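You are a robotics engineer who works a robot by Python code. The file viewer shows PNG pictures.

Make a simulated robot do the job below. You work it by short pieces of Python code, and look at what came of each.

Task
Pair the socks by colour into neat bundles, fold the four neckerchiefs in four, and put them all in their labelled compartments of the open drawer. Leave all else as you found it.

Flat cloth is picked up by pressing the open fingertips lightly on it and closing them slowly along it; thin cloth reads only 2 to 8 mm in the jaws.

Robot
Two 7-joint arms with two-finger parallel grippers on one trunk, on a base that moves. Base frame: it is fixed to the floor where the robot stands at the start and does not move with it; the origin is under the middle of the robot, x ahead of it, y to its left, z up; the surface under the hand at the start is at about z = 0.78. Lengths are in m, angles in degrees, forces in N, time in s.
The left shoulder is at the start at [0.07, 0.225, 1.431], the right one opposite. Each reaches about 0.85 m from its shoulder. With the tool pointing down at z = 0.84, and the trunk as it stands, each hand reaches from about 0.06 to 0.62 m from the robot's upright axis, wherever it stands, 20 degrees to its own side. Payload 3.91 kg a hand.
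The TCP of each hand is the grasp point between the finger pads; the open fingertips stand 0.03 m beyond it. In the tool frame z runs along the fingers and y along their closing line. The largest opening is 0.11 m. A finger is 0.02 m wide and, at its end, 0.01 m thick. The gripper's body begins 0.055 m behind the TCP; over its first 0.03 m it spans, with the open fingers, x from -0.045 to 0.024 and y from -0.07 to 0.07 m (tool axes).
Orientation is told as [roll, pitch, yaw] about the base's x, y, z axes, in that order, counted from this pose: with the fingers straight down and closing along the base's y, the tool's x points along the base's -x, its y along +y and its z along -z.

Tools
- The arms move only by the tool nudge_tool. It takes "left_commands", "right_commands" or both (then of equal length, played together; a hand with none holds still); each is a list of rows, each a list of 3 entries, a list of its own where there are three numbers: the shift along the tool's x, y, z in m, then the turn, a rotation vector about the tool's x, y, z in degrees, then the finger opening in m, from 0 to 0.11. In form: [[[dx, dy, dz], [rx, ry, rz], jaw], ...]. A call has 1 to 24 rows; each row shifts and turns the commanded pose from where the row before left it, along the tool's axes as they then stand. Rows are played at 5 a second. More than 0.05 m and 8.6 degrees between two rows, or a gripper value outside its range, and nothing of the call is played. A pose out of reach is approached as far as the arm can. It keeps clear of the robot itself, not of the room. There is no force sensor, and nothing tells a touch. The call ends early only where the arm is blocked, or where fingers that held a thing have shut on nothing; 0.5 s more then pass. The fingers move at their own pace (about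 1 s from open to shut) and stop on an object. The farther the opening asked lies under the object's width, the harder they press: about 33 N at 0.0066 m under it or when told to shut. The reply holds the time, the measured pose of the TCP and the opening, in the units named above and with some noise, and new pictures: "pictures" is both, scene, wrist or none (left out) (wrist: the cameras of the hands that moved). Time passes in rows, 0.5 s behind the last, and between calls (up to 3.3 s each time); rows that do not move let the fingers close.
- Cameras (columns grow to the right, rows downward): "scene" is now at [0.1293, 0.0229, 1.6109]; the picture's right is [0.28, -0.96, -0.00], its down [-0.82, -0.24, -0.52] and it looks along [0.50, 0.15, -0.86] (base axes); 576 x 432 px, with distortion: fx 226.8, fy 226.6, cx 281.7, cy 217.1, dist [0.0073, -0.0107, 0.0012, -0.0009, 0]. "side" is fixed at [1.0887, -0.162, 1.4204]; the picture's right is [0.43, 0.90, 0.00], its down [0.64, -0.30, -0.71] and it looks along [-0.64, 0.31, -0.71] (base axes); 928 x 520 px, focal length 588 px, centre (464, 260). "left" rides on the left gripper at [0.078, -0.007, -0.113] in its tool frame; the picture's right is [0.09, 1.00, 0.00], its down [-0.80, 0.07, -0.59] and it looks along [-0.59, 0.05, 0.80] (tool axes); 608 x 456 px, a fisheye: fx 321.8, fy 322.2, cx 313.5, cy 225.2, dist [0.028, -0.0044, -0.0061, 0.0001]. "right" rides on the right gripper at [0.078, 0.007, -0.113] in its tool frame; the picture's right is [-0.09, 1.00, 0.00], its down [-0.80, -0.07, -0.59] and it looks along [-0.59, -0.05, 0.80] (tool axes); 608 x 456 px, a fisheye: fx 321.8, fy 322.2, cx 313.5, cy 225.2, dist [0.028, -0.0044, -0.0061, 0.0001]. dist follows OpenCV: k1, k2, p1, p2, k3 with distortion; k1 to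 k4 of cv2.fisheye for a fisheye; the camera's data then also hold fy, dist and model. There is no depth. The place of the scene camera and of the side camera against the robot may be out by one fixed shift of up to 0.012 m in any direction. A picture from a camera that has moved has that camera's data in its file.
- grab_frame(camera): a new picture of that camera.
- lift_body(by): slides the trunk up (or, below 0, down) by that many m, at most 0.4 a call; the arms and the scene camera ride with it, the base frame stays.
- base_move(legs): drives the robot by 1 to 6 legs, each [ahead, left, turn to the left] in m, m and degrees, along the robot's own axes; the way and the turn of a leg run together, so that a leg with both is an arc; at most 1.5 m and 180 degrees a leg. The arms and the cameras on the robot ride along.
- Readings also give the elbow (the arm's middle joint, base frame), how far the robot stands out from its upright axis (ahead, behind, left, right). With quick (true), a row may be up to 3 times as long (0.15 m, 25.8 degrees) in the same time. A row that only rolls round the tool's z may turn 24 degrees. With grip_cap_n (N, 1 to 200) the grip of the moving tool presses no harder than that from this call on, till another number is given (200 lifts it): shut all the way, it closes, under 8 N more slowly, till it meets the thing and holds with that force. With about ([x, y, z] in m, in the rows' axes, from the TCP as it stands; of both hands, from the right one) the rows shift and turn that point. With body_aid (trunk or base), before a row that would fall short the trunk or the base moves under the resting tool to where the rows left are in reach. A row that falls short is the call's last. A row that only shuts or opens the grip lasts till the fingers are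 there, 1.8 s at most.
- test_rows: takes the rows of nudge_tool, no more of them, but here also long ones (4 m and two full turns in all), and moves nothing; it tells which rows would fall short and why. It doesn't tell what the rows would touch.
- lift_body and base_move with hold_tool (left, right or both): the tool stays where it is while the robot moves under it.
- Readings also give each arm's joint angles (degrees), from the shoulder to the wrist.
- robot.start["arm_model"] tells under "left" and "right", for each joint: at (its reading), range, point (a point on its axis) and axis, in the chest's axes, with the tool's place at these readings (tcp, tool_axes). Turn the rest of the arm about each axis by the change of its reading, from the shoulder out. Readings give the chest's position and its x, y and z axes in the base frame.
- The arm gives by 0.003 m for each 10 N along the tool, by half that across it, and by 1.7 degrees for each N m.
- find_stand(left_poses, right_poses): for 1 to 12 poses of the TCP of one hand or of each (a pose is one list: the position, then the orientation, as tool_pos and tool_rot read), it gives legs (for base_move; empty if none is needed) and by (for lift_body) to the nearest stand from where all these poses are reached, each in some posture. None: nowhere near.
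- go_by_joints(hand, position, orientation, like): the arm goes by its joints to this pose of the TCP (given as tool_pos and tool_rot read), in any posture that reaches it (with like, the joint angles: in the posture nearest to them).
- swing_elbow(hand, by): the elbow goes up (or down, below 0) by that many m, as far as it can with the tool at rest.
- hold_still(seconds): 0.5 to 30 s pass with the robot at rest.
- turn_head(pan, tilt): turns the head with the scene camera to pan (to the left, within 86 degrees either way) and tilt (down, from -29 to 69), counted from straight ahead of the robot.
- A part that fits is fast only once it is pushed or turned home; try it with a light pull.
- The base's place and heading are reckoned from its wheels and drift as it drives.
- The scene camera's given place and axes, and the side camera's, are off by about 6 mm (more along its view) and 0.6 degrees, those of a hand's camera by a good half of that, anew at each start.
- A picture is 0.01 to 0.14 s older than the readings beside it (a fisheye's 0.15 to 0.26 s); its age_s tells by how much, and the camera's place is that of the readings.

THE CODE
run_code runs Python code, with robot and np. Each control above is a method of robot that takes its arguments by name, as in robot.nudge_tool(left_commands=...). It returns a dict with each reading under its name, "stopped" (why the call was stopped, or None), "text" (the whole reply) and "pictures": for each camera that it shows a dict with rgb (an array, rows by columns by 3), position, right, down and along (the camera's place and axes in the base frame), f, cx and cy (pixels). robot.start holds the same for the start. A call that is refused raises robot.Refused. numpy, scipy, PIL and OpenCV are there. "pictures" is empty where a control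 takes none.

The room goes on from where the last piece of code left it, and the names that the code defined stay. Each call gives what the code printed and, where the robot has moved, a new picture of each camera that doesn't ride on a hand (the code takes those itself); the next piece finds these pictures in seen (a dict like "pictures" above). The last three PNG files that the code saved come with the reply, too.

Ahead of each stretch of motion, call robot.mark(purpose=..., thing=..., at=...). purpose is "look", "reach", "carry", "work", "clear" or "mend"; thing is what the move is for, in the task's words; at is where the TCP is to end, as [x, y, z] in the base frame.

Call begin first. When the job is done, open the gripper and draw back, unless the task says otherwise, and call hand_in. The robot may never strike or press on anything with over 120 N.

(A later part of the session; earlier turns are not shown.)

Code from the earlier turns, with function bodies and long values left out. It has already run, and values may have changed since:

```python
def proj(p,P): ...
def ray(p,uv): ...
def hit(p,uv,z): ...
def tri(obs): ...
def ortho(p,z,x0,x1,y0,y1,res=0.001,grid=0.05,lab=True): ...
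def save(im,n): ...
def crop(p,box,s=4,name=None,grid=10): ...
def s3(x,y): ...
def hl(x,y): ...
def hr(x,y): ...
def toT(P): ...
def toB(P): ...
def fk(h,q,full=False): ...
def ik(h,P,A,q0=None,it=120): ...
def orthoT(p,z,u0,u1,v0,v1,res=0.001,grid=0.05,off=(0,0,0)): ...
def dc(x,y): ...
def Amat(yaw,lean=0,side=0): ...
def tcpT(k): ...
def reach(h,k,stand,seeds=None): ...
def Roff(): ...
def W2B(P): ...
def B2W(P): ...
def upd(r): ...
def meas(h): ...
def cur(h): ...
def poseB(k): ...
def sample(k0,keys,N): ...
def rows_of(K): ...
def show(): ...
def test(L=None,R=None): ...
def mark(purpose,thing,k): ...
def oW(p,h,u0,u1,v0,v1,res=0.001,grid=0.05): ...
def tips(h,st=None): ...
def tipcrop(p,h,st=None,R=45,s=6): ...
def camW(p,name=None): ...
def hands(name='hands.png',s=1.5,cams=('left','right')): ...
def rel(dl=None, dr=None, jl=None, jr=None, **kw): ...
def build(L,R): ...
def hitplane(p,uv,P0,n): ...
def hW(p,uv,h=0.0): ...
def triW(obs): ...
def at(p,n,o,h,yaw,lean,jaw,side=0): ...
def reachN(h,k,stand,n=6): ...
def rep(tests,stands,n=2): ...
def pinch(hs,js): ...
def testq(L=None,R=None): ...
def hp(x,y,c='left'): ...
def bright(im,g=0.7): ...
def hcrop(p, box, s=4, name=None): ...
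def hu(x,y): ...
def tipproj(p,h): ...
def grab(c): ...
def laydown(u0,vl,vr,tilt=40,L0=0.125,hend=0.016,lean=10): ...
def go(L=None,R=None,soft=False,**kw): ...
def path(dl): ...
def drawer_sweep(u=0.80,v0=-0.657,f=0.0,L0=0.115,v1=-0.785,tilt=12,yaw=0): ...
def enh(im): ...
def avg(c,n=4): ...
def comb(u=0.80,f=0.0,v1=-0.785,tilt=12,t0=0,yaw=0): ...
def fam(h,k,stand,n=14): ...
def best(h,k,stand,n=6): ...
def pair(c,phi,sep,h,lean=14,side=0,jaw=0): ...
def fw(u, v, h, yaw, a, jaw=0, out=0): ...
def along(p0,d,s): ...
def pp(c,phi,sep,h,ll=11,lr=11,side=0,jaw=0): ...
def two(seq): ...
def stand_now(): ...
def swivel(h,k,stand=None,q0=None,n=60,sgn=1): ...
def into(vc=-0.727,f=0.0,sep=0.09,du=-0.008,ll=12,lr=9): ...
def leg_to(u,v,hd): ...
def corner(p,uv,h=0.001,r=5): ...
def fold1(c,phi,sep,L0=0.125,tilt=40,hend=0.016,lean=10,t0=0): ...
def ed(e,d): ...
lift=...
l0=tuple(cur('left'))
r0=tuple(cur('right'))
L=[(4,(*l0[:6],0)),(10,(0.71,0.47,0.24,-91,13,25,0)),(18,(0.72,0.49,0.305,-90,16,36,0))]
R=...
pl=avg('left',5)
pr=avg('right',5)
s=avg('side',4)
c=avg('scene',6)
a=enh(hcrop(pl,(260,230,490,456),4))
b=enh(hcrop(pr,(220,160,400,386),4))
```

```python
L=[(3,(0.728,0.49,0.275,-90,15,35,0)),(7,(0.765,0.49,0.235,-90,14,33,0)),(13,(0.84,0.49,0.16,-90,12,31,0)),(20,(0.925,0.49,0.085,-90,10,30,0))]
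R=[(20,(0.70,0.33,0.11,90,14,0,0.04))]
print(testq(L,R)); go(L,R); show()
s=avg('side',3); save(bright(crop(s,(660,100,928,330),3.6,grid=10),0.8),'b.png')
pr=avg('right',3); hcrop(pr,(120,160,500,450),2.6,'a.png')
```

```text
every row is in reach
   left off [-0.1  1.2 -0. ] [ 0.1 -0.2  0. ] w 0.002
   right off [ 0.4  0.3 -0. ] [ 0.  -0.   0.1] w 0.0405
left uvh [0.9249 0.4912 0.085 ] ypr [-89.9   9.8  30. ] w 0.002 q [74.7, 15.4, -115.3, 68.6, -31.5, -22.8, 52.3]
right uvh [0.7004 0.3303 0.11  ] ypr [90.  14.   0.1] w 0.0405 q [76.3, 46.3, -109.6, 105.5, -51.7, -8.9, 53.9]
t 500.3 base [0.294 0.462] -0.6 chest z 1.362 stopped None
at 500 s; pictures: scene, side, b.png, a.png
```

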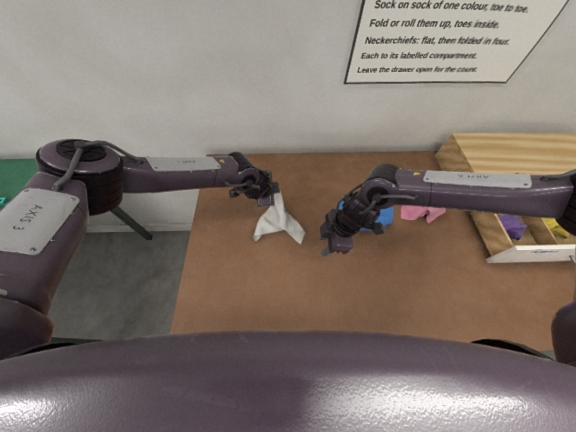

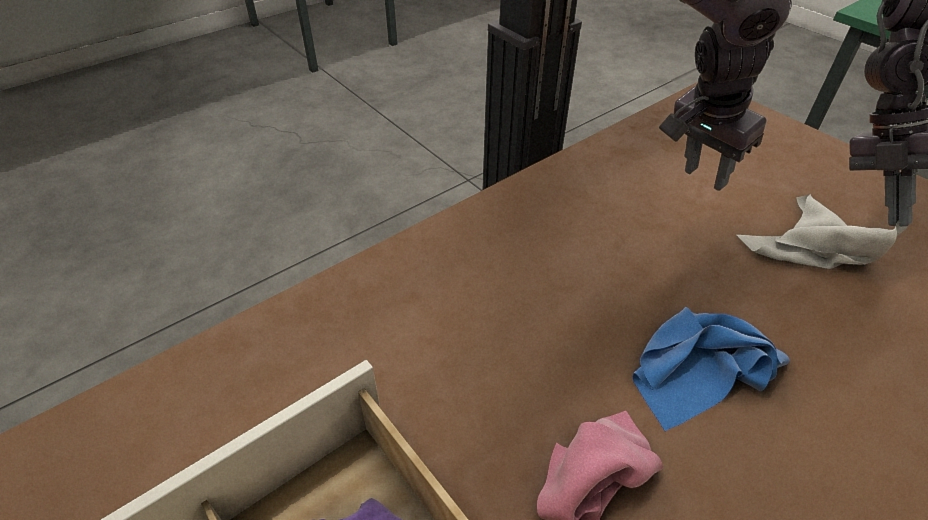

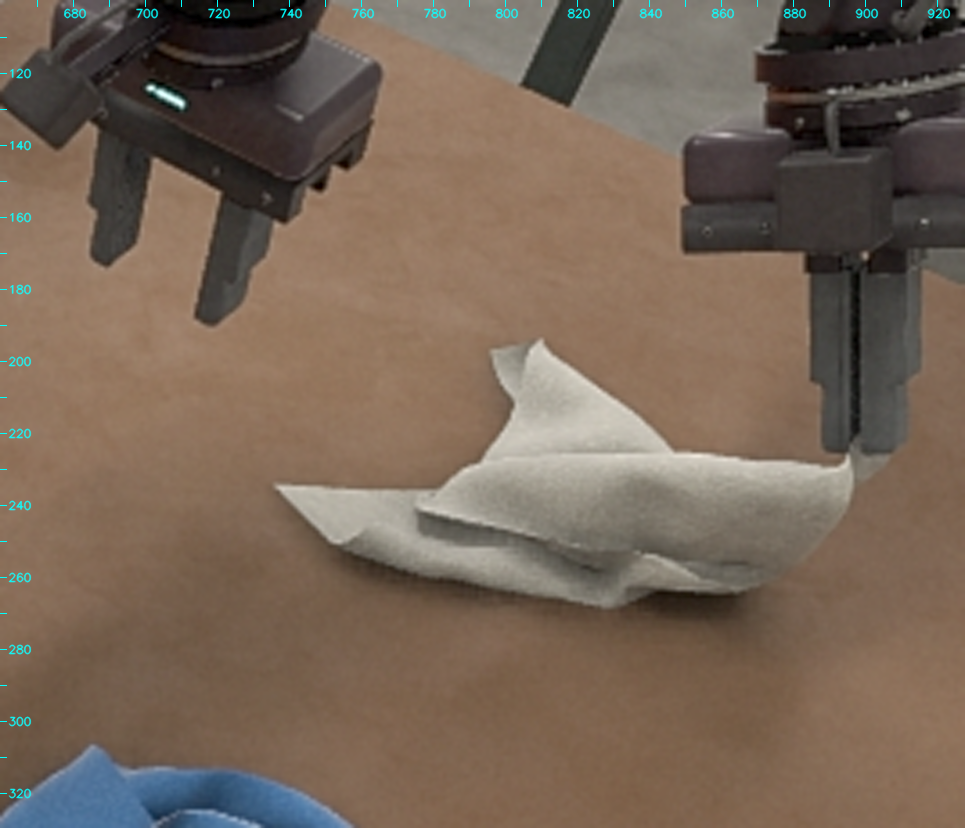

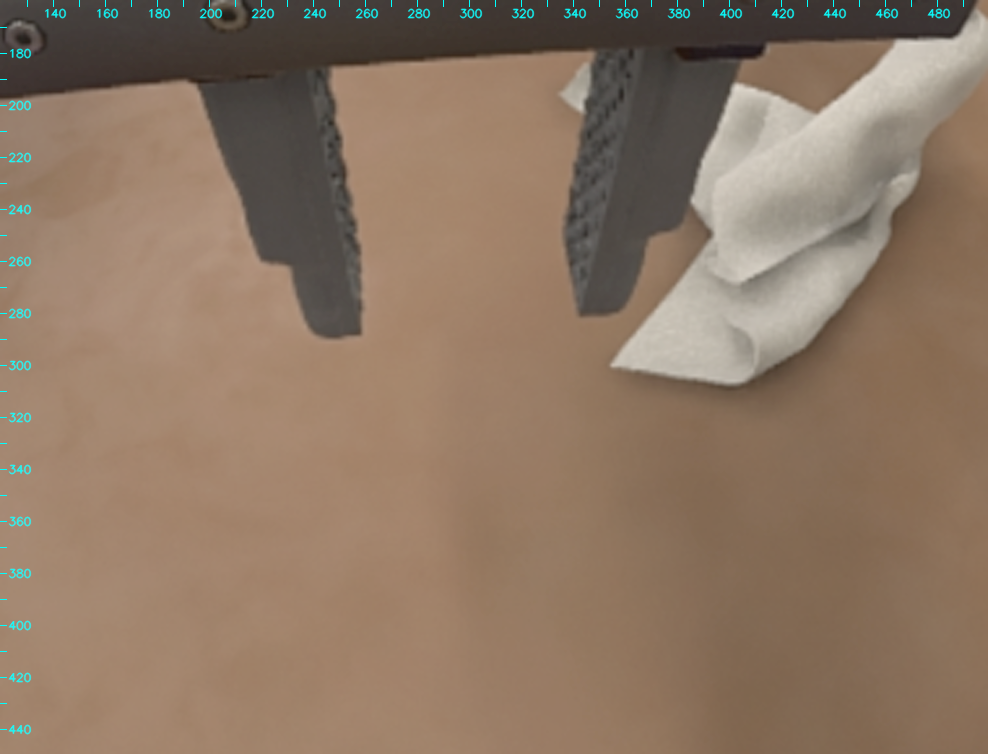

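```python
c=avg('scene',4)
print('C3',hW(pr,hu(354,300.5),0.001),hW(s,(736,234),0.001),'C4',hW(pr,hu(334,196),0.001),hW(s,(796,197),0.001))
L=[(4,(0.948,0.49,0.055,-90,10,30,0)),(7,(0.953,0.49,0.052,-90,10,30,0.03)),(11,(0.935,0.51,0.105,-90,10,22,0.04)),(20,(0.785,0.555,0.085,-90,10,0,0.04))]
R=[(8,(0.70,0.33,0.11,90,14,0,0.04)),(20,(0.775,0.385,0.08,90,10,0,0.04))]
print(testq(L,R)); go(L,R); show()
pl=avg('left',3); pr=avg('right',3); s=avg('side',3)
a=oW(pl,0.002,0.70,1.0,0.32,0.64,0.0005,0.02); b=oW(pr,0.002,0.70,1.0,0.32,0.64,0.0005,0.02); save(bright(np.hstack([a,b])),'a.png')
P=hands('b.png',1.5)
```

```text
C3 [0.7542 0.3904] [0.7563 0.3689] C4 [0.7662 0.5567] [0.7676 0.5321]
every row is in reach
   left off [-0.5  0.7 -0. ] [ 0.2  0.1 -0.1] w 0.0405
   right off [0.  1.1 0.6] [ 0.2  0.1 -0.4] w 0.0405
left uvh [0.7845 0.5557 0.085 ] ypr [-89.8  10.1  -0.1] w 0.0405 q [78.1, 28.3, -112.5, 82.7, -52.4, -1.3, 54.6]
right uvh [0.775  0.3861 0.0806] ypr [90.2 10.1 -0.4] w 0.0405 q [75.1, 26.2, -109.1, 82.6, -54.0, -4.8, 54.6]
t 505.1 base [0.294 0.462] -0.6 chest z 1.3618 stopped None
at 505 s; pictures: scene, side, a.png, b.png
```

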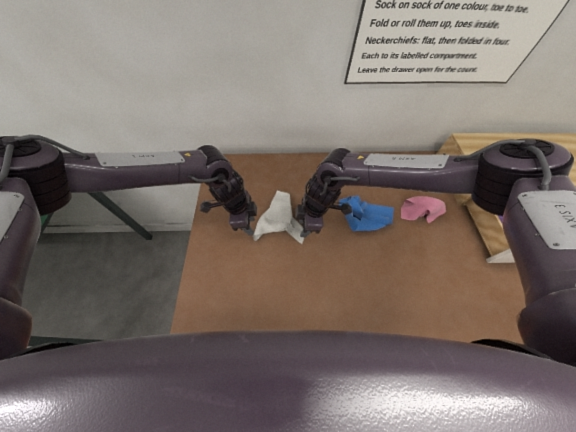

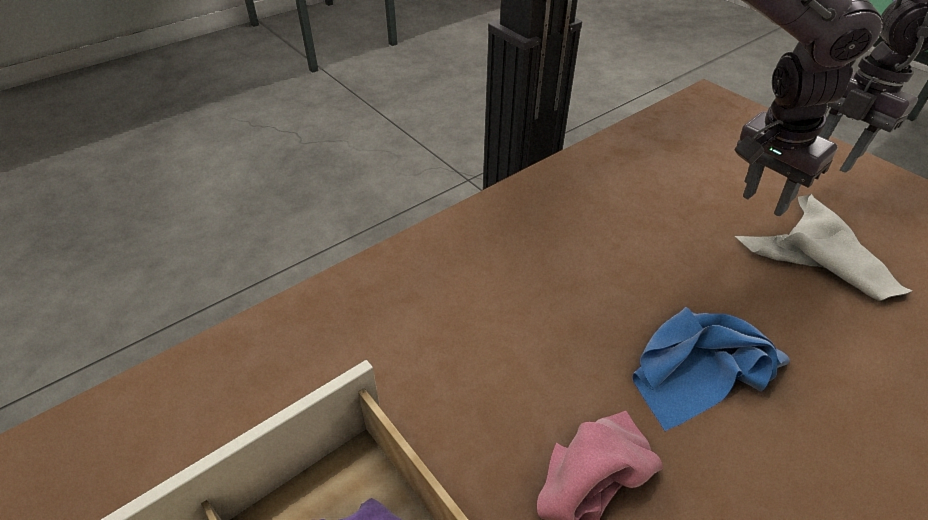

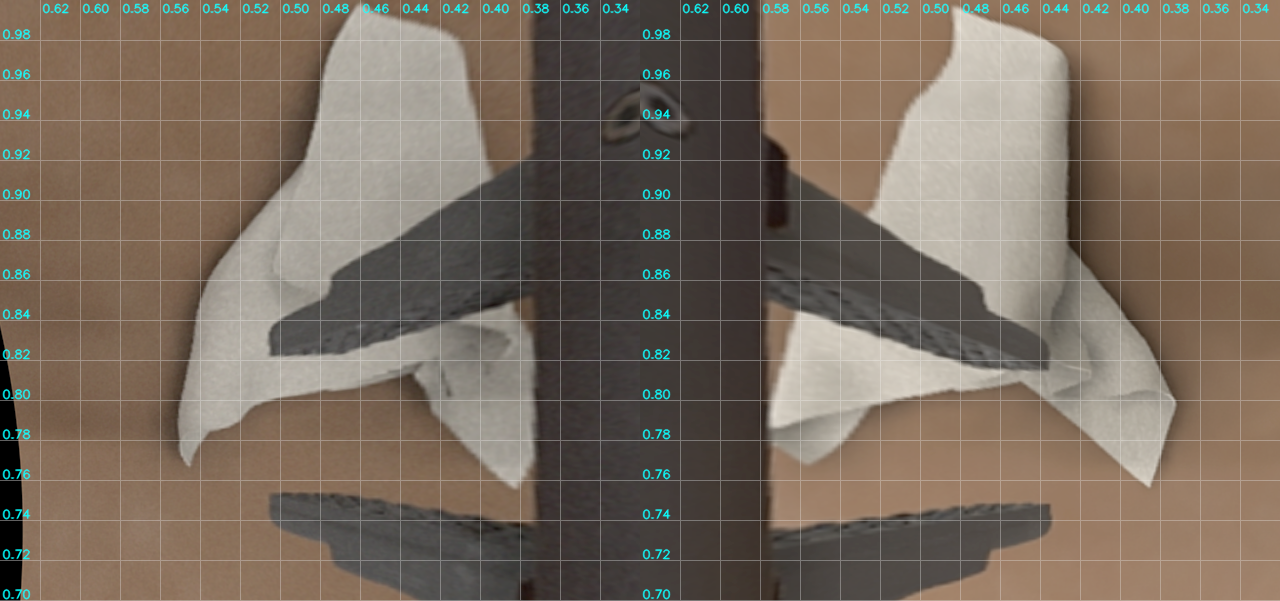

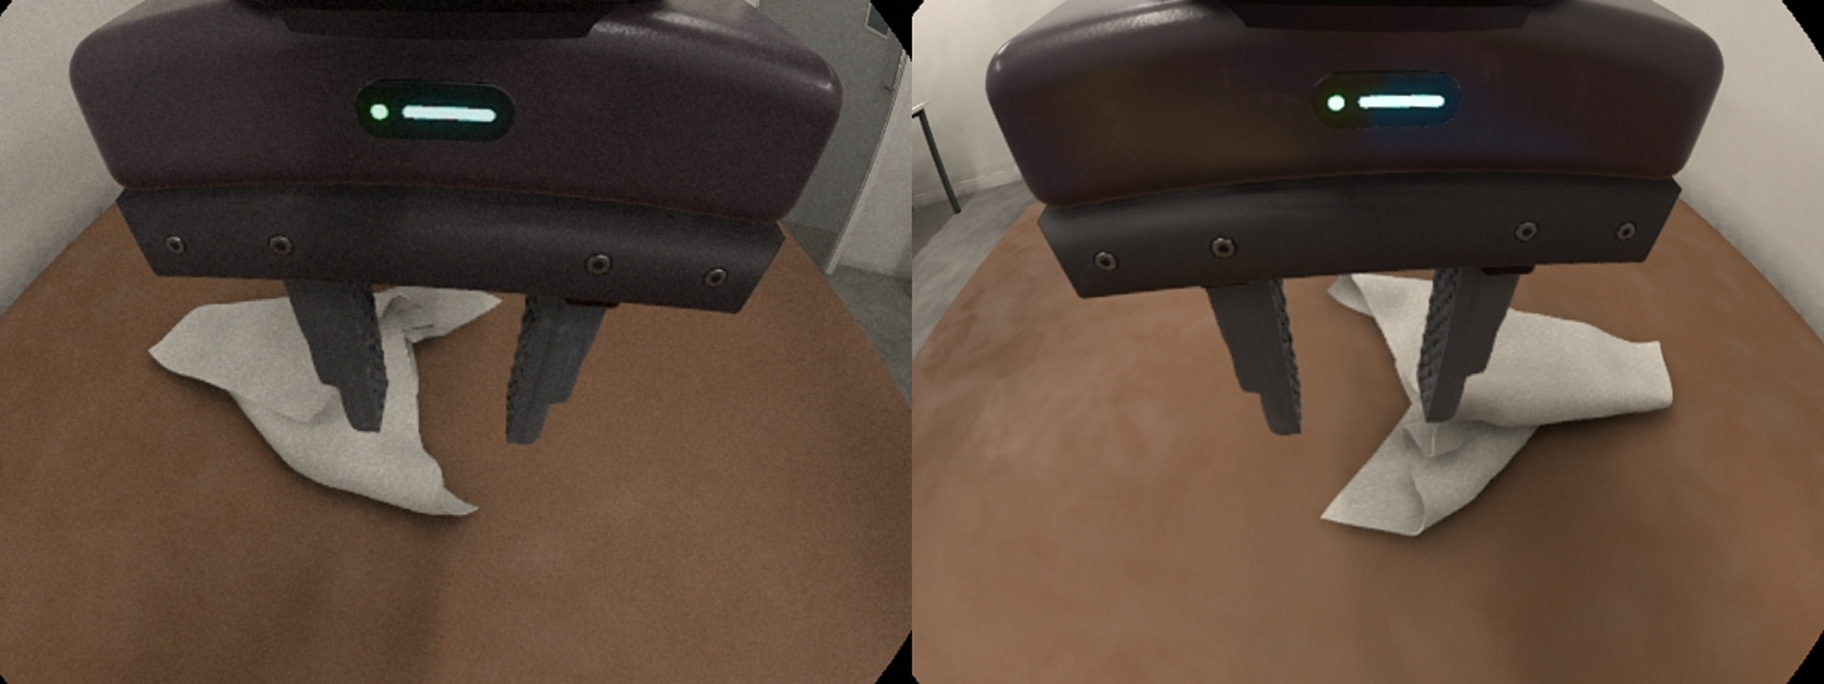

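```python
pl=avg('left',6); pr=avg('right',6); s=avg('side',6)
a=enh(hcrop(pl,(230,180,350,360),5)); b=enh(hcrop(pr,(260,170,380,370),4.5)); save(np.hstack([a,b]),'a.png')
save(enh(crop(s,(725,180,865,280),8)),'b.png')
```

```text
at 505 s; pictures: a.png, b.png
```

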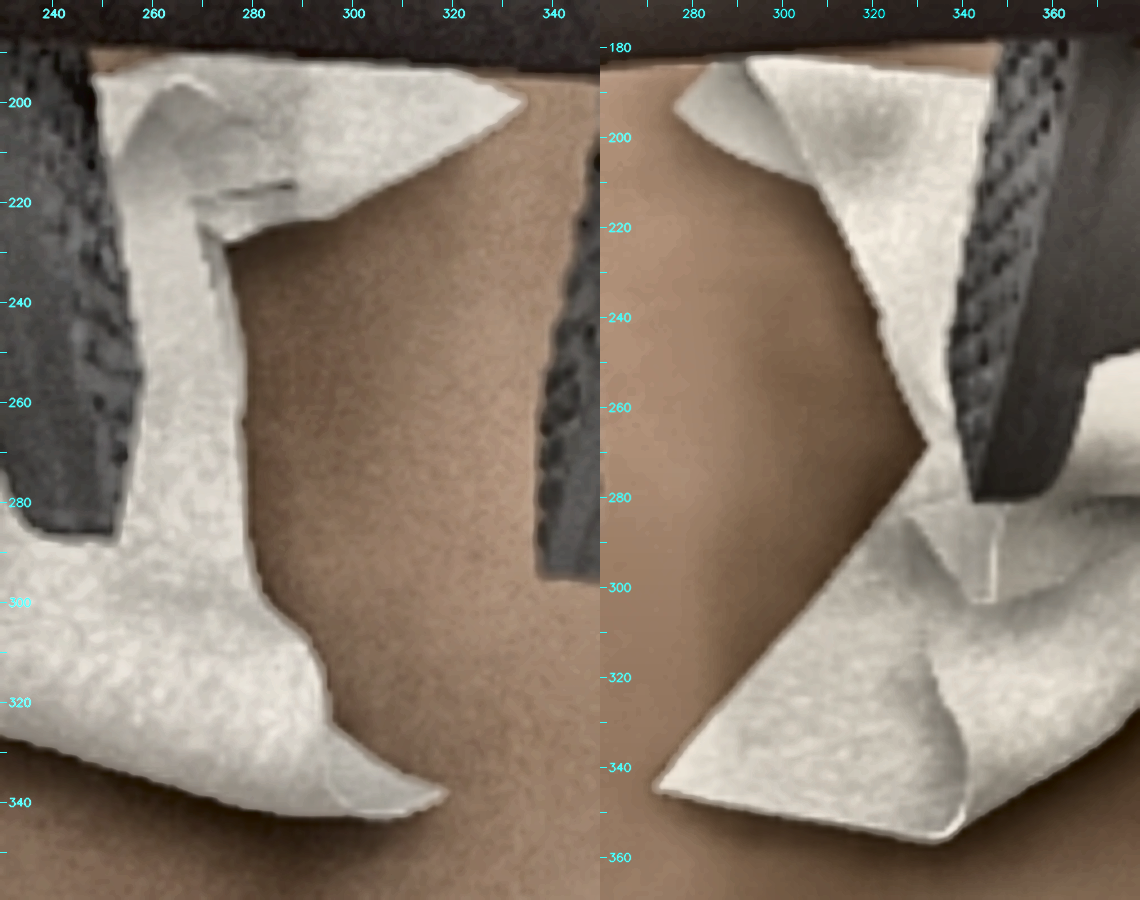

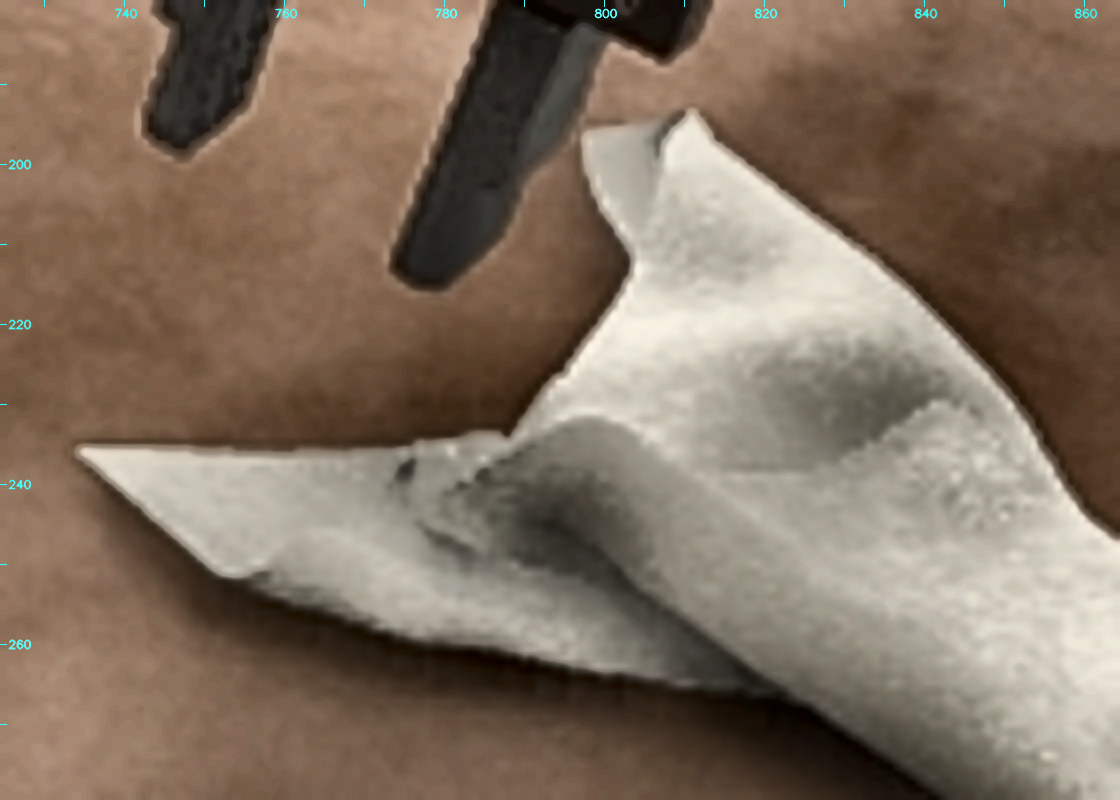

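```python
print(triW([(pl,hu(318.5,338)),(pr,hu(276,193))]),triW([(pl,hu(335,199.5)),(pr,hu(271,344.5))]))
kl=(0.777,0.5445,0.0005,-32,13,0,0.032); kr=(0.783,0.3925,0.0005,52,13,0,0.026)
def at_h(k,h,**kw):
    k=list(k); k[2]=h
    for i,n in enumerate(['u','v','h','yaw','lean','side','jaw']):
        if n in kw: k[i]=kw[n]
    return tuple(k)
L=[(9,at_h(kl,0.035)),(13,at_h(kl,0.012))]; R=[(9,at_h(kr,0.035)),(13,at_h(kr,0.012))]
print(testq(L+[(16,kl)],R+[(16,kr)]))
mark('mend','white neckerchief',kr)
go(L,R); show()
P=hands('b.png',1.5)
```

```text
(array([0.7674, 0.5489, 0.0084]), [0.0001, 0.0001]) (array([0.7556, 0.3846, 0.0041]), [0.0003, 0.0003])
!! left step 0.007 8.8
every row is in reach
!! left step 0.008 8.8
Traceback (most recent call last):
  File "code143", line 11, in <module>
    go(L,R); show()
    ~~^^^^^
  File "code74", line 4, in go
    r=_go2(L,R,**kw)
  File "code13", line 14, in go
    r=upd(robot.nudge_tool(**args,pictures=pics,**kw))
          ~~~~~~~~~~~~~~~~^^^^^^^^^^^^^^^^^^^^^^^^^^^
Refused: row 4 steps farther than a row can; nothing moved
at 505 s; pictures: scene, side
```

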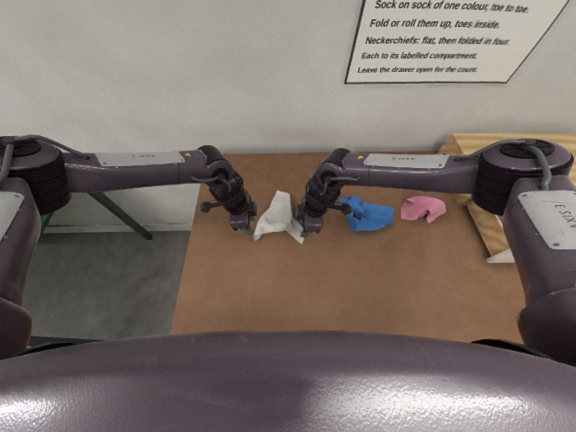

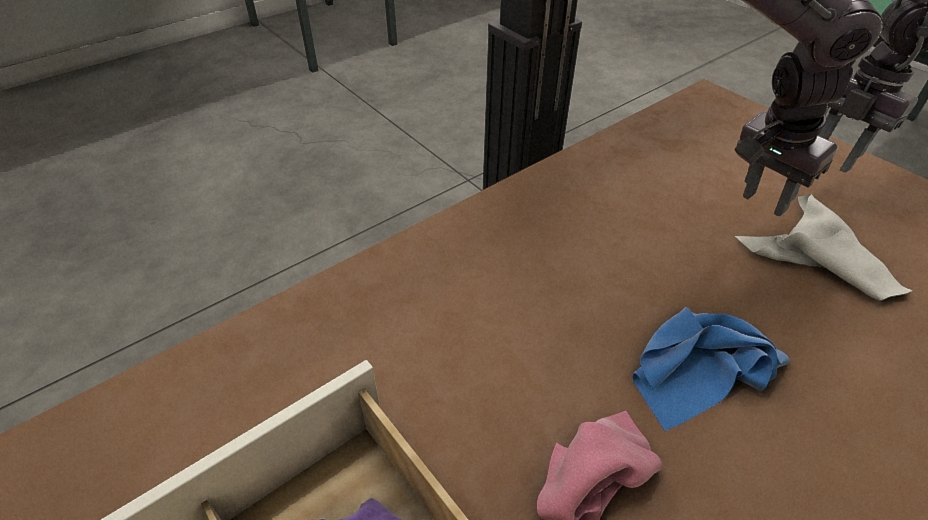

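```python
kr=(0.782,0.3915,0.0005,52,13,0,0.026)
L=[(11,at_h(kl,0.035)),(14,at_h(kl,0.018))]; R=[(11,at_h(kr,0.035)),(14,at_h(kr,0.018))]
go(L,R); show()
pl=avg('left',3); pr=avg('right',3)
a=enh(hcrop(pl,(200,180,400,380),4.4)); b=enh(hcrop(pr,(200,180,400,380),4.4)); save(np.hstack([a,b]),'a.png')
```

```text
left off [0.7 0.  0.5] [-0.3  0.2  0.3] w 0.0315
   right off [-0.  -0.5 -0.5] [ 0.2 -0.2  0.2] w 0.0258
left uvh [0.7777 0.5445 0.0185] ypr [-32.3  13.2   0.3] w 0.0315 q [62.1, 28.1, -104.3, 81.3, -44.7, -24.1, 103.5]
right uvh [0.782  0.391  0.0175] ypr [52.2 12.8  0.2] w 0.0258 q [62.4, 25.6, -103.5, 76.5, -45.5, -16.9, 82.2]
t 508.3 base [0.294 0.462] -0.6 chest z 1.362 stopped None
at 508 s; pictures: scene, side, a.png
```

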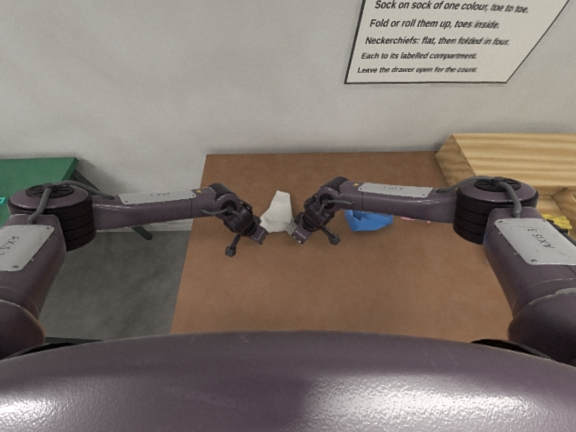

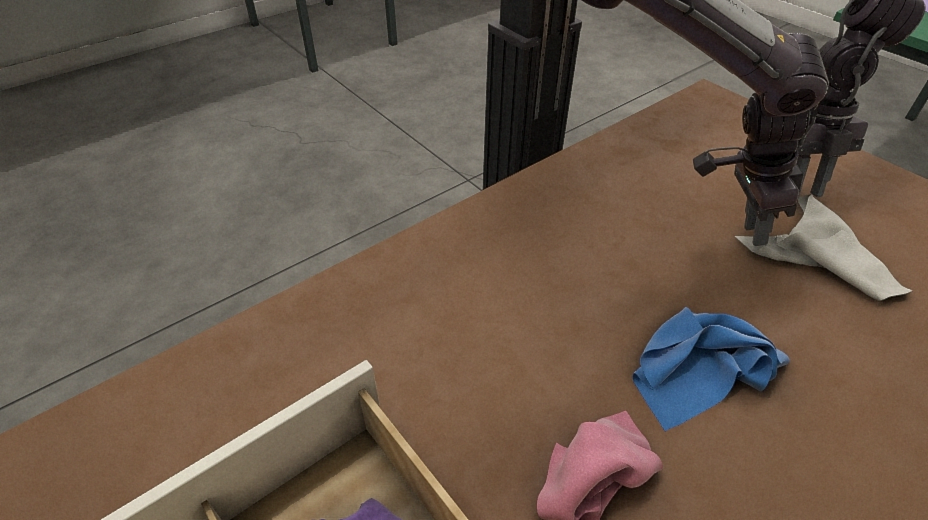

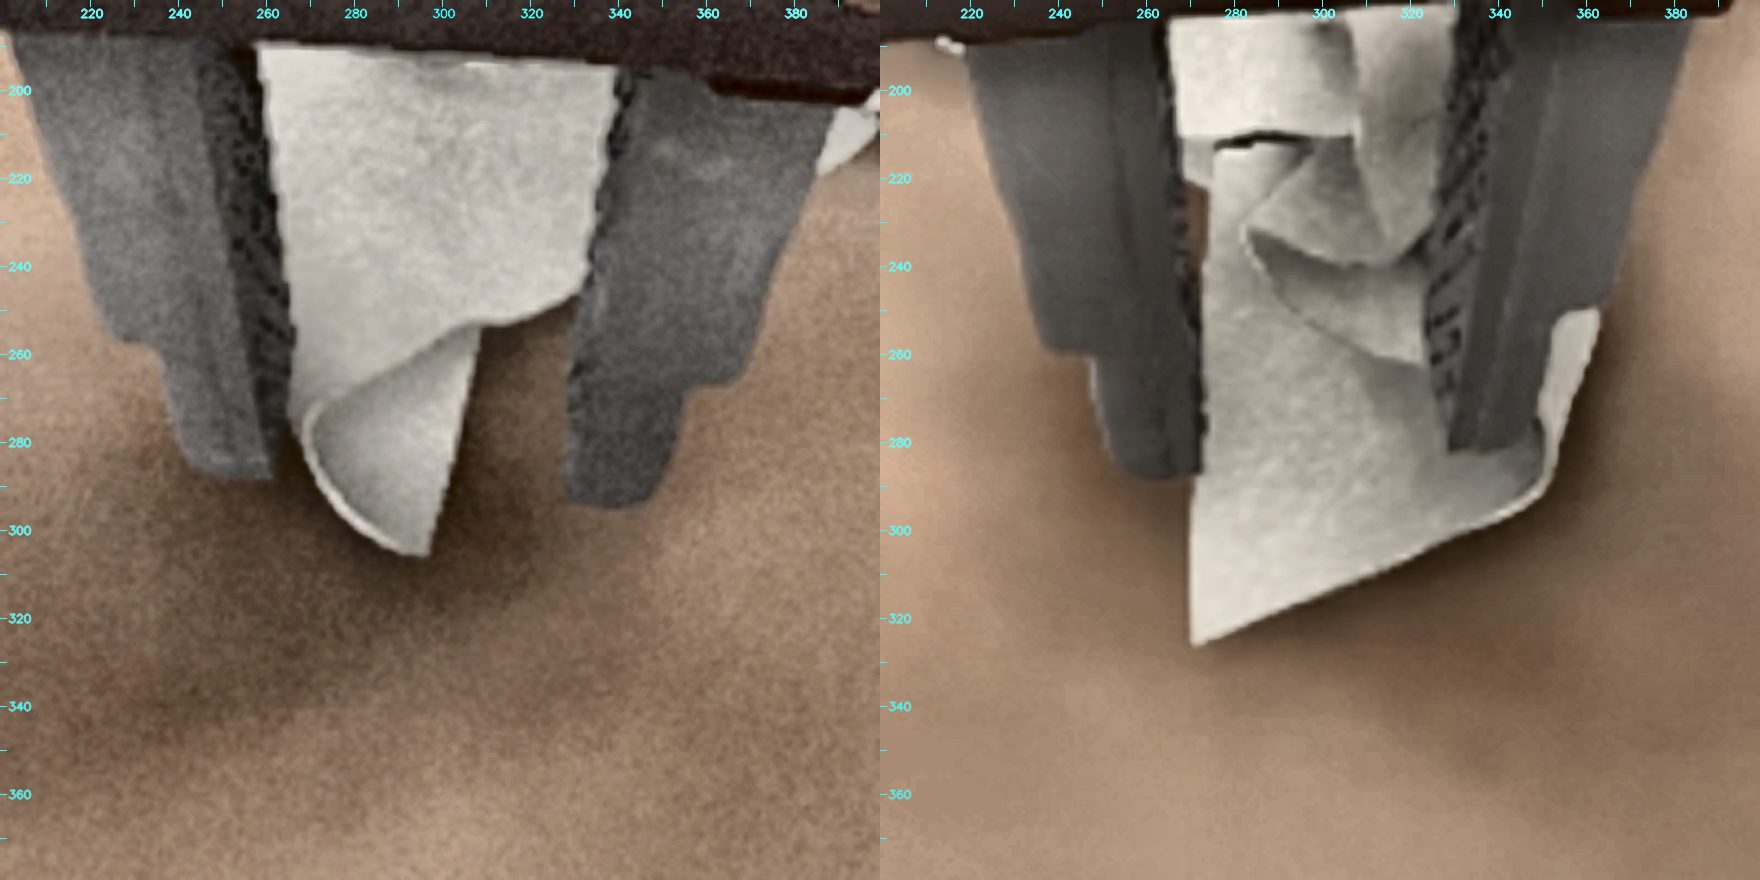

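```python
kl=(0.7775,0.5445,0.0008,-32,13,0,0.032); kr=(0.7835,0.3895,0.0008,52,13,0,0.022)
go([(3,at_h(kl,0.007)),(6,kl)],[(3,at_h(kr,0.007)),(6,kr)])
rel([(0,0,0)]*3,[(0,0,0)]*3,[0.022,0.012,0],[0.017,0.012,0]); show()
pl=avg('left',2); pr=avg('right',2)
a=enh(hcrop(pl,(200,180,400,380),4)); b=enh(hcrop(pr,(200,180,400,380),4)); save(np.hstack([a,b]),'a.png')
```

```text
left off [-0.3  0.4  1.4] [ 0.3 -0.2  0. ] w 0.0314
   right off [0.6 0.  2.6] [-0.2  0.1 -0.2] w 0.0217
left uvh [0.7774 0.5448 0.0022] ypr [-31.5  12.8  -0.3] w 0.0064 q [60.3, 26.7, -104.3, 77.6, -43.3, -23.0, 102.2]
right uvh [0.7838 0.3907 0.0034] ypr [52.  13.2 -0. ] w 0.0013 q [60.9, 24.5, -103.8, 73.5, -43.4, -16.5, 80.5]
t 516.5 base [0.294 0.462] -0.6 chest z 1.362 stopped None
at 517 s; pictures: scene, side, a.png
```

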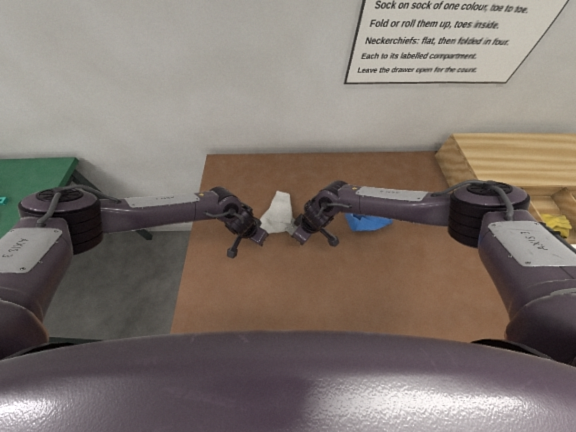

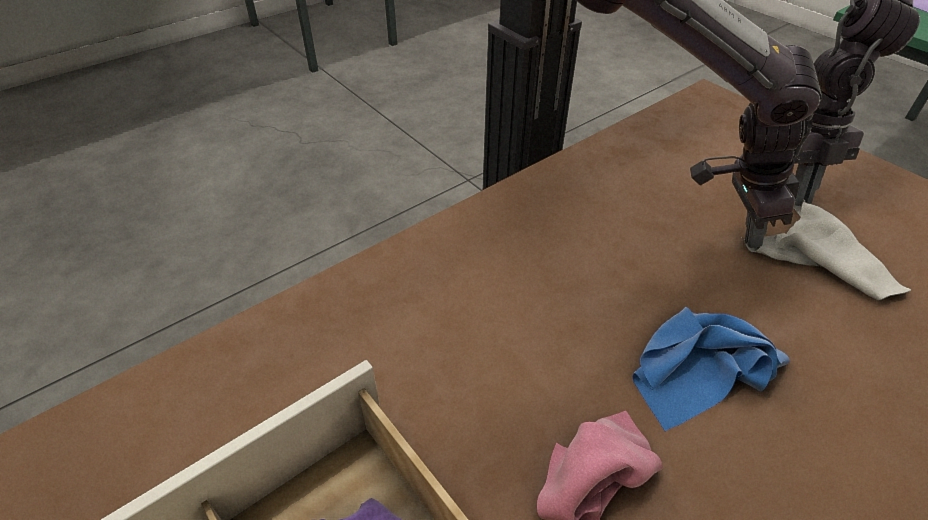

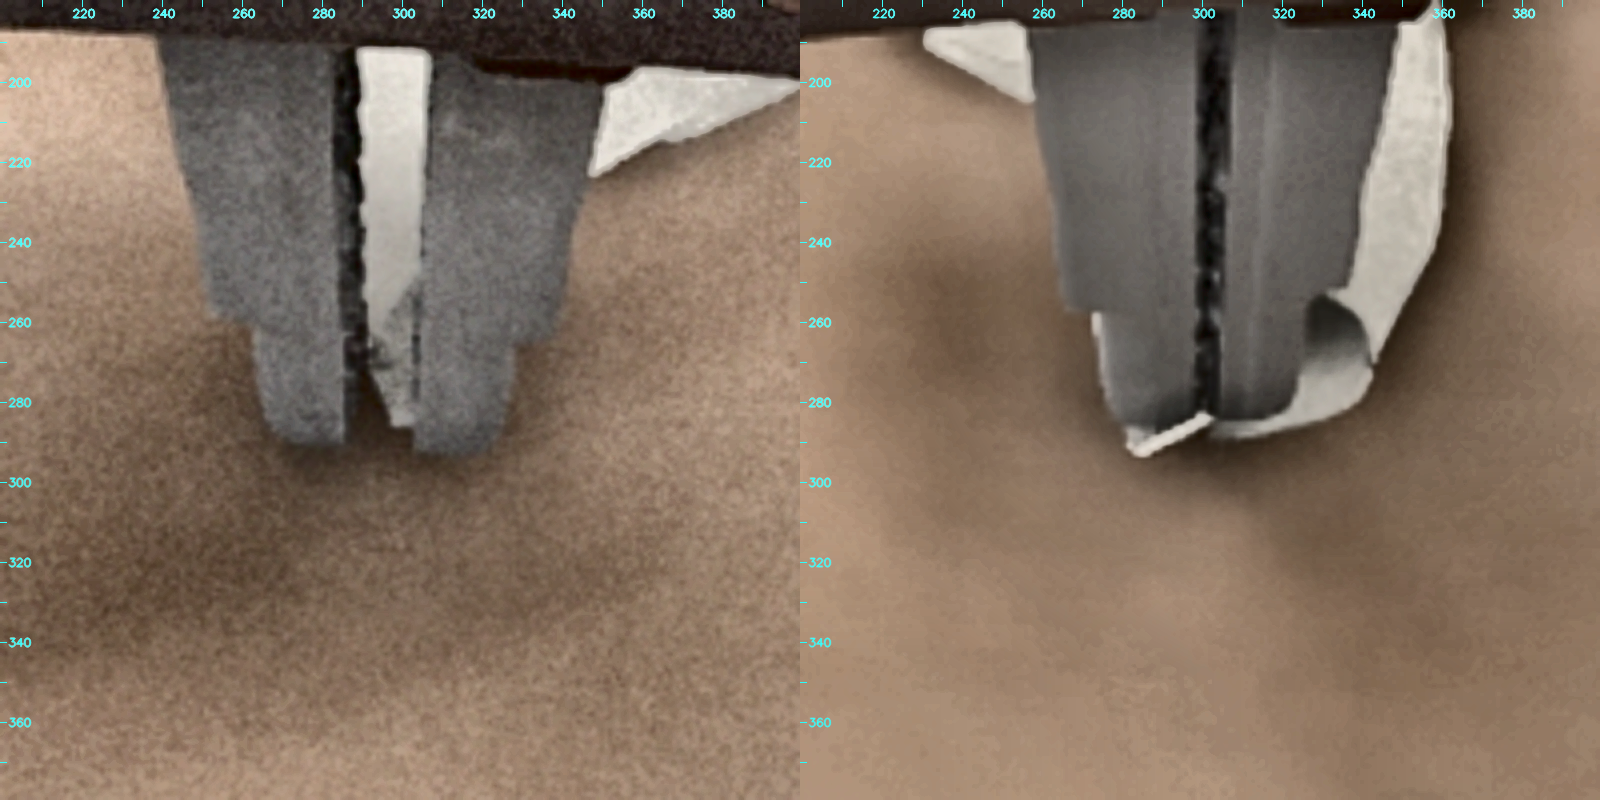

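```python
vcw=0.47
L=[(3,(0.778,0.547,0.025,-36,13,0,0)),(10,(0.80,0.568,0.125,-66,12,6,0)),(17,(0.835,vcw+0.113,0.225,-86,11,22,0)),(24,(0.865,vcw+0.116,0.305,-90,10,34,0))]
R=[(3,(0.784,0.388,0.025,55,13,0,0)),(10,(0.80,0.37,0.125,74,12,-6,0)),(17,(0.835,vcw-0.113,0.225,87,11,-22,0)),(24,(0.865,vcw-0.116,0.305,90,10,-34,0))]
print(testq(L,R)); go(L,R); show()
P=hands('a.png',1.3)
c=avg('scene',4); save(bright(crop(c,(200,130,360,260),6)),'b.png')
```

```text
every row is in reach
   left off [-0.7 -0.9 -1.7] [-0.2  0.1  0.1] w 0.0017
   right off [ 0.3 -0.7  0.5] [ 0.   0.1 -0. ] w 0.0008
left uvh [0.8643 0.5851 0.3033] ypr [-90.2  10.1  34.1] w 0.0017 q [97.0, 47.2, -104.4, 113.1, -55.6, -26.2, 63.0]
right uvh [0.8653 0.3533 0.3055] ypr [ 90.   10.1 -34. ] w 0.0008 q [93.7, 43.7, -99.7, 111.2, -58.8, -27.5, 64.2]
t 522.4 base [0.294 0.462] -0.6 chest z 1.3624 stopped None
at 523 s; pictures: scene, side, a.png, b.png
```

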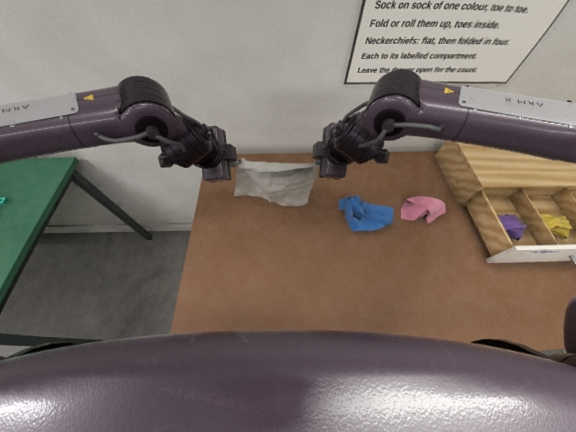

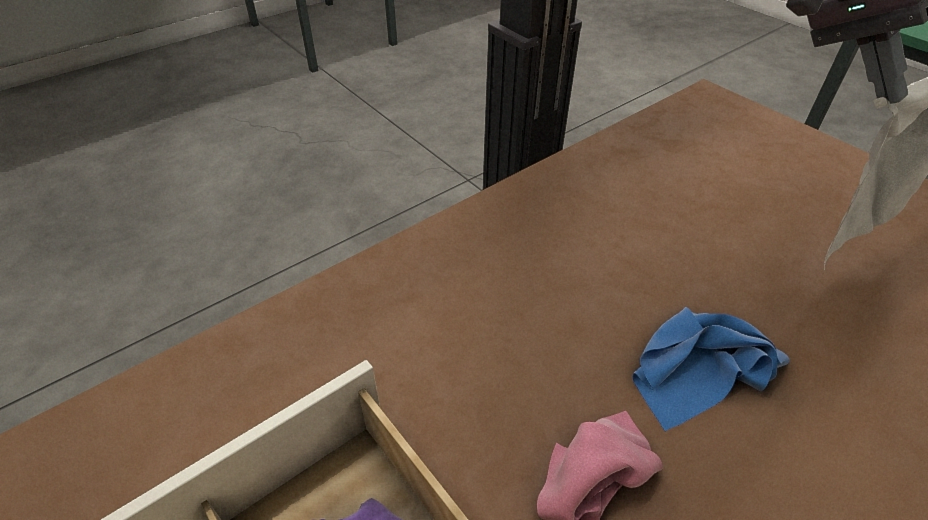

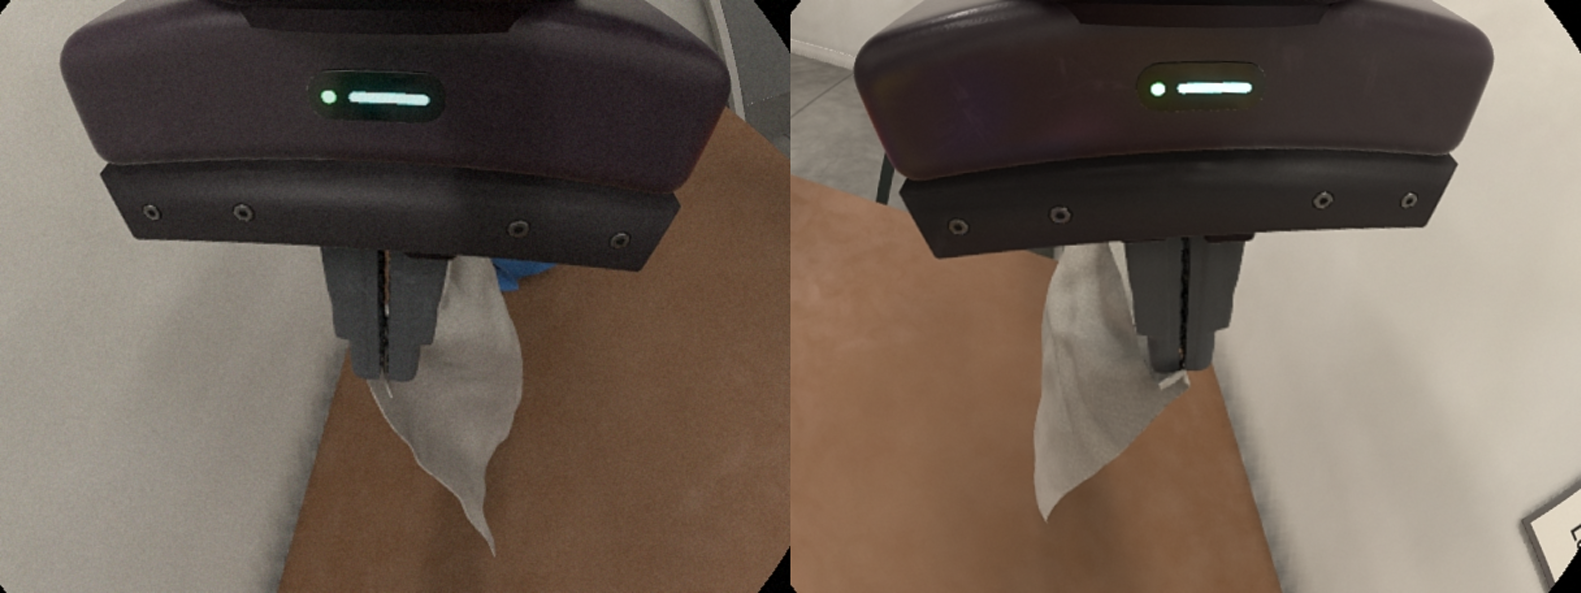

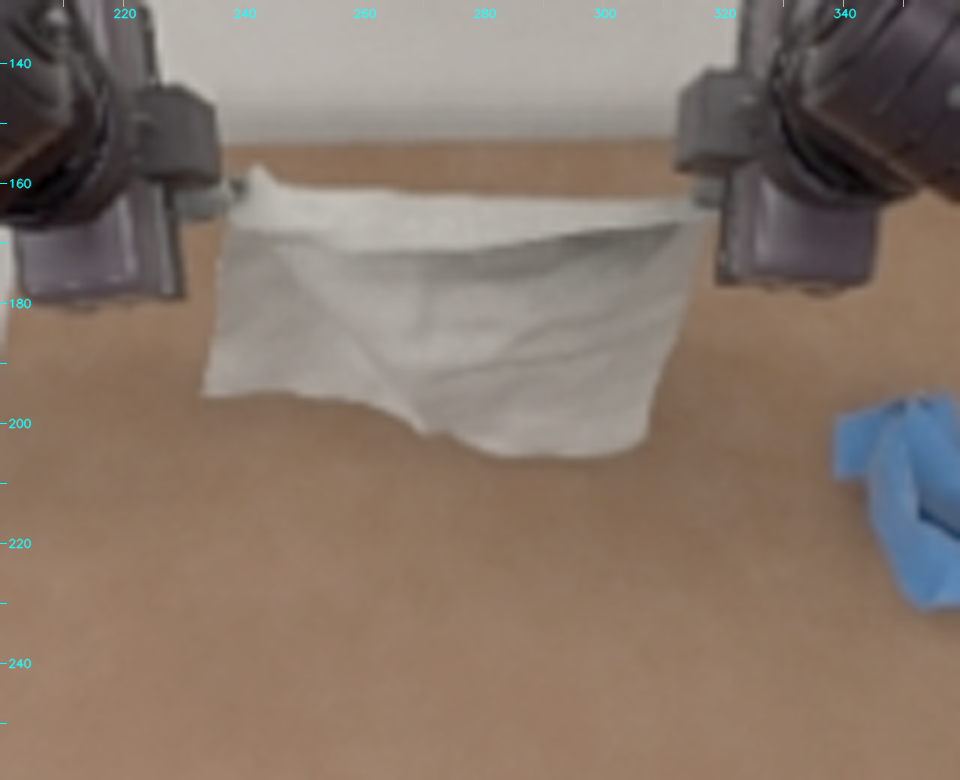

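```python
def flatlay(u0,vc,sep,L0=0.268,hend=0.014,phi=0,t0=0):
    e=np.array([np.cos(np.radians(phi)),np.sin(np.radians(phi))])
    prof=[(3,0.006,L0+0.004,33,-0.004),(6,0.035,L0-0.022,32,0),(11,0.10,L0-0.09,31,0),(16,0.17,L0-0.163,33,0),(20,0.225,0.05,37,0),(24,0.272,hend,40,0)]
    return [(t0+t,pp(np.array([u0,vc])-e*d,phi,sep+ds,h,10,10,side=sd)) for t,d,h,sd,ds in prof]
seq=flatlay(0.868,vcw,0.246)
print(testq(*two(seq))); go(*two(seq)); show()
P=hands('a.png',1.3)
```

```text
every row is in reach
   left off [-0.1  0.3 -0. ] [ 0.  -0.1  0.1] w 0.0017
   right off [-0.1 -1.1 -0.1] [-0.1 -0.3  0.2] w 0.0008
left uvh [0.5959 0.5933 0.014 ] ypr [-90.    9.9  40.1] w 0.0017 q [33.0, 43.8, -126.4, 105.5, 57.7, -48.0, -17.2]
right uvh [0.5959 0.3459 0.0139] ypr [ 89.9   9.7 -39.8] w 0.0008 q [40.5, 37.2, -135.4, 104.6, 58.9, -54.3, -11.5]
t 528.4 base [0.294 0.462] -0.6 chest z 1.3622 stopped None
at 528 s; pictures: scene, side, a.png
```

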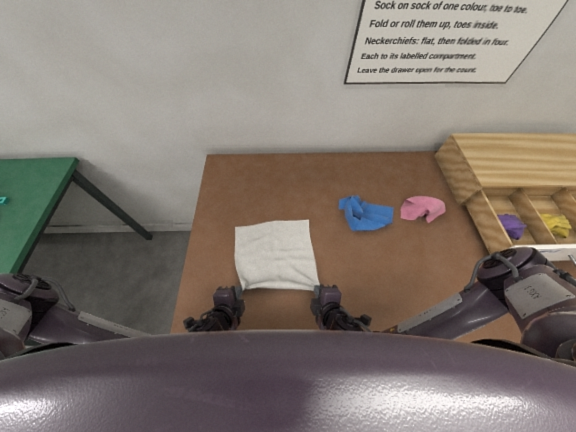

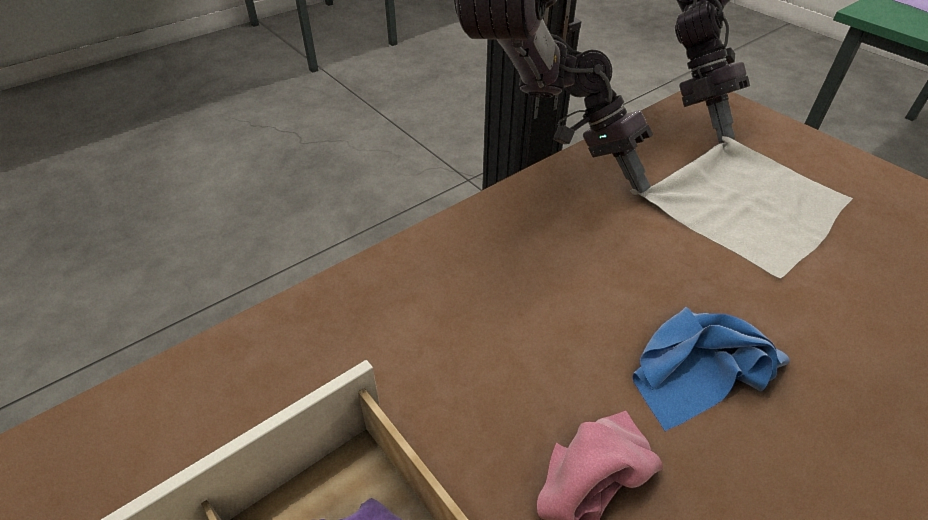

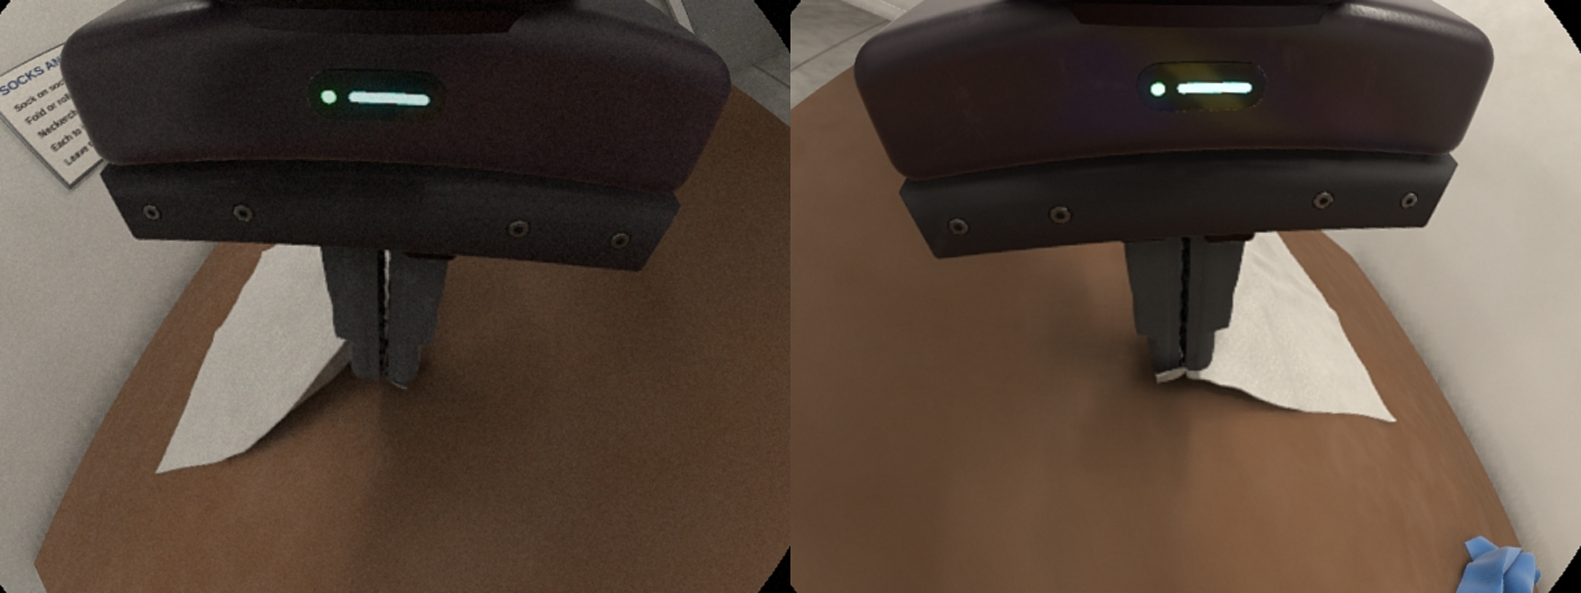

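```python
seq=[(3,pp((0.596,vcw),0,0.246,0.015,10,10,side=40,jaw=0.02)),(6,pp((0.575,vcw),0,0.252,0.033,10,10,side=37,jaw=0.03)),(10,pp((0.61,vcw),0,0.24,0.075,10,10,side=20,jaw=0.04)),(18,pp((0.725,vcw),0,0.21,0.07,10,10,side=0,jaw=0.04))]
mark('reach','white neckerchief',pp((0.725,vcw),0,0.21,0.002)[1])
print(testq(*two(seq))); go(*two(seq)); show()
pl=avg('left',3); pr=avg('right',3); s=avg('side',3)
a=oW(pl,0.001,0.55,0.91,0.29,0.65,0.0006,0.02); b=oW(pr,0.001,0.55,0.91,0.29,0.65,0.0006,0.02); save(bright(np.hstack([a,b])),'a.png')
P=hands('b.png',1.5)
```

```text
every row is in reach
   left off [ 0.2 -0.9  0.5] [ 0.   0.1 -0.2] w 0.0405
   right off [-0.2 -0.1  1. ] [-0.2  0.2 -0. ] w 0.0403
left uvh [0.7252 0.5741 0.0705] ypr [-90.   10.1  -0.2] w 0.0405 q [52.8, 38.8, -81.9, 91.5, -65.6, -21.4, 43.3]
right uvh [0.7248 0.3649 0.071 ] ypr [89.8 10.2 -0. ] w 0.0403 q [48.9, 35.3, -76.1, 89.9, -68.7, -25.3, 42.5]
t 532.4 base [0.294 0.462] -0.6 chest z 1.3615 stopped None
at 532 s; pictures: scene, side, a.png, b.png
```

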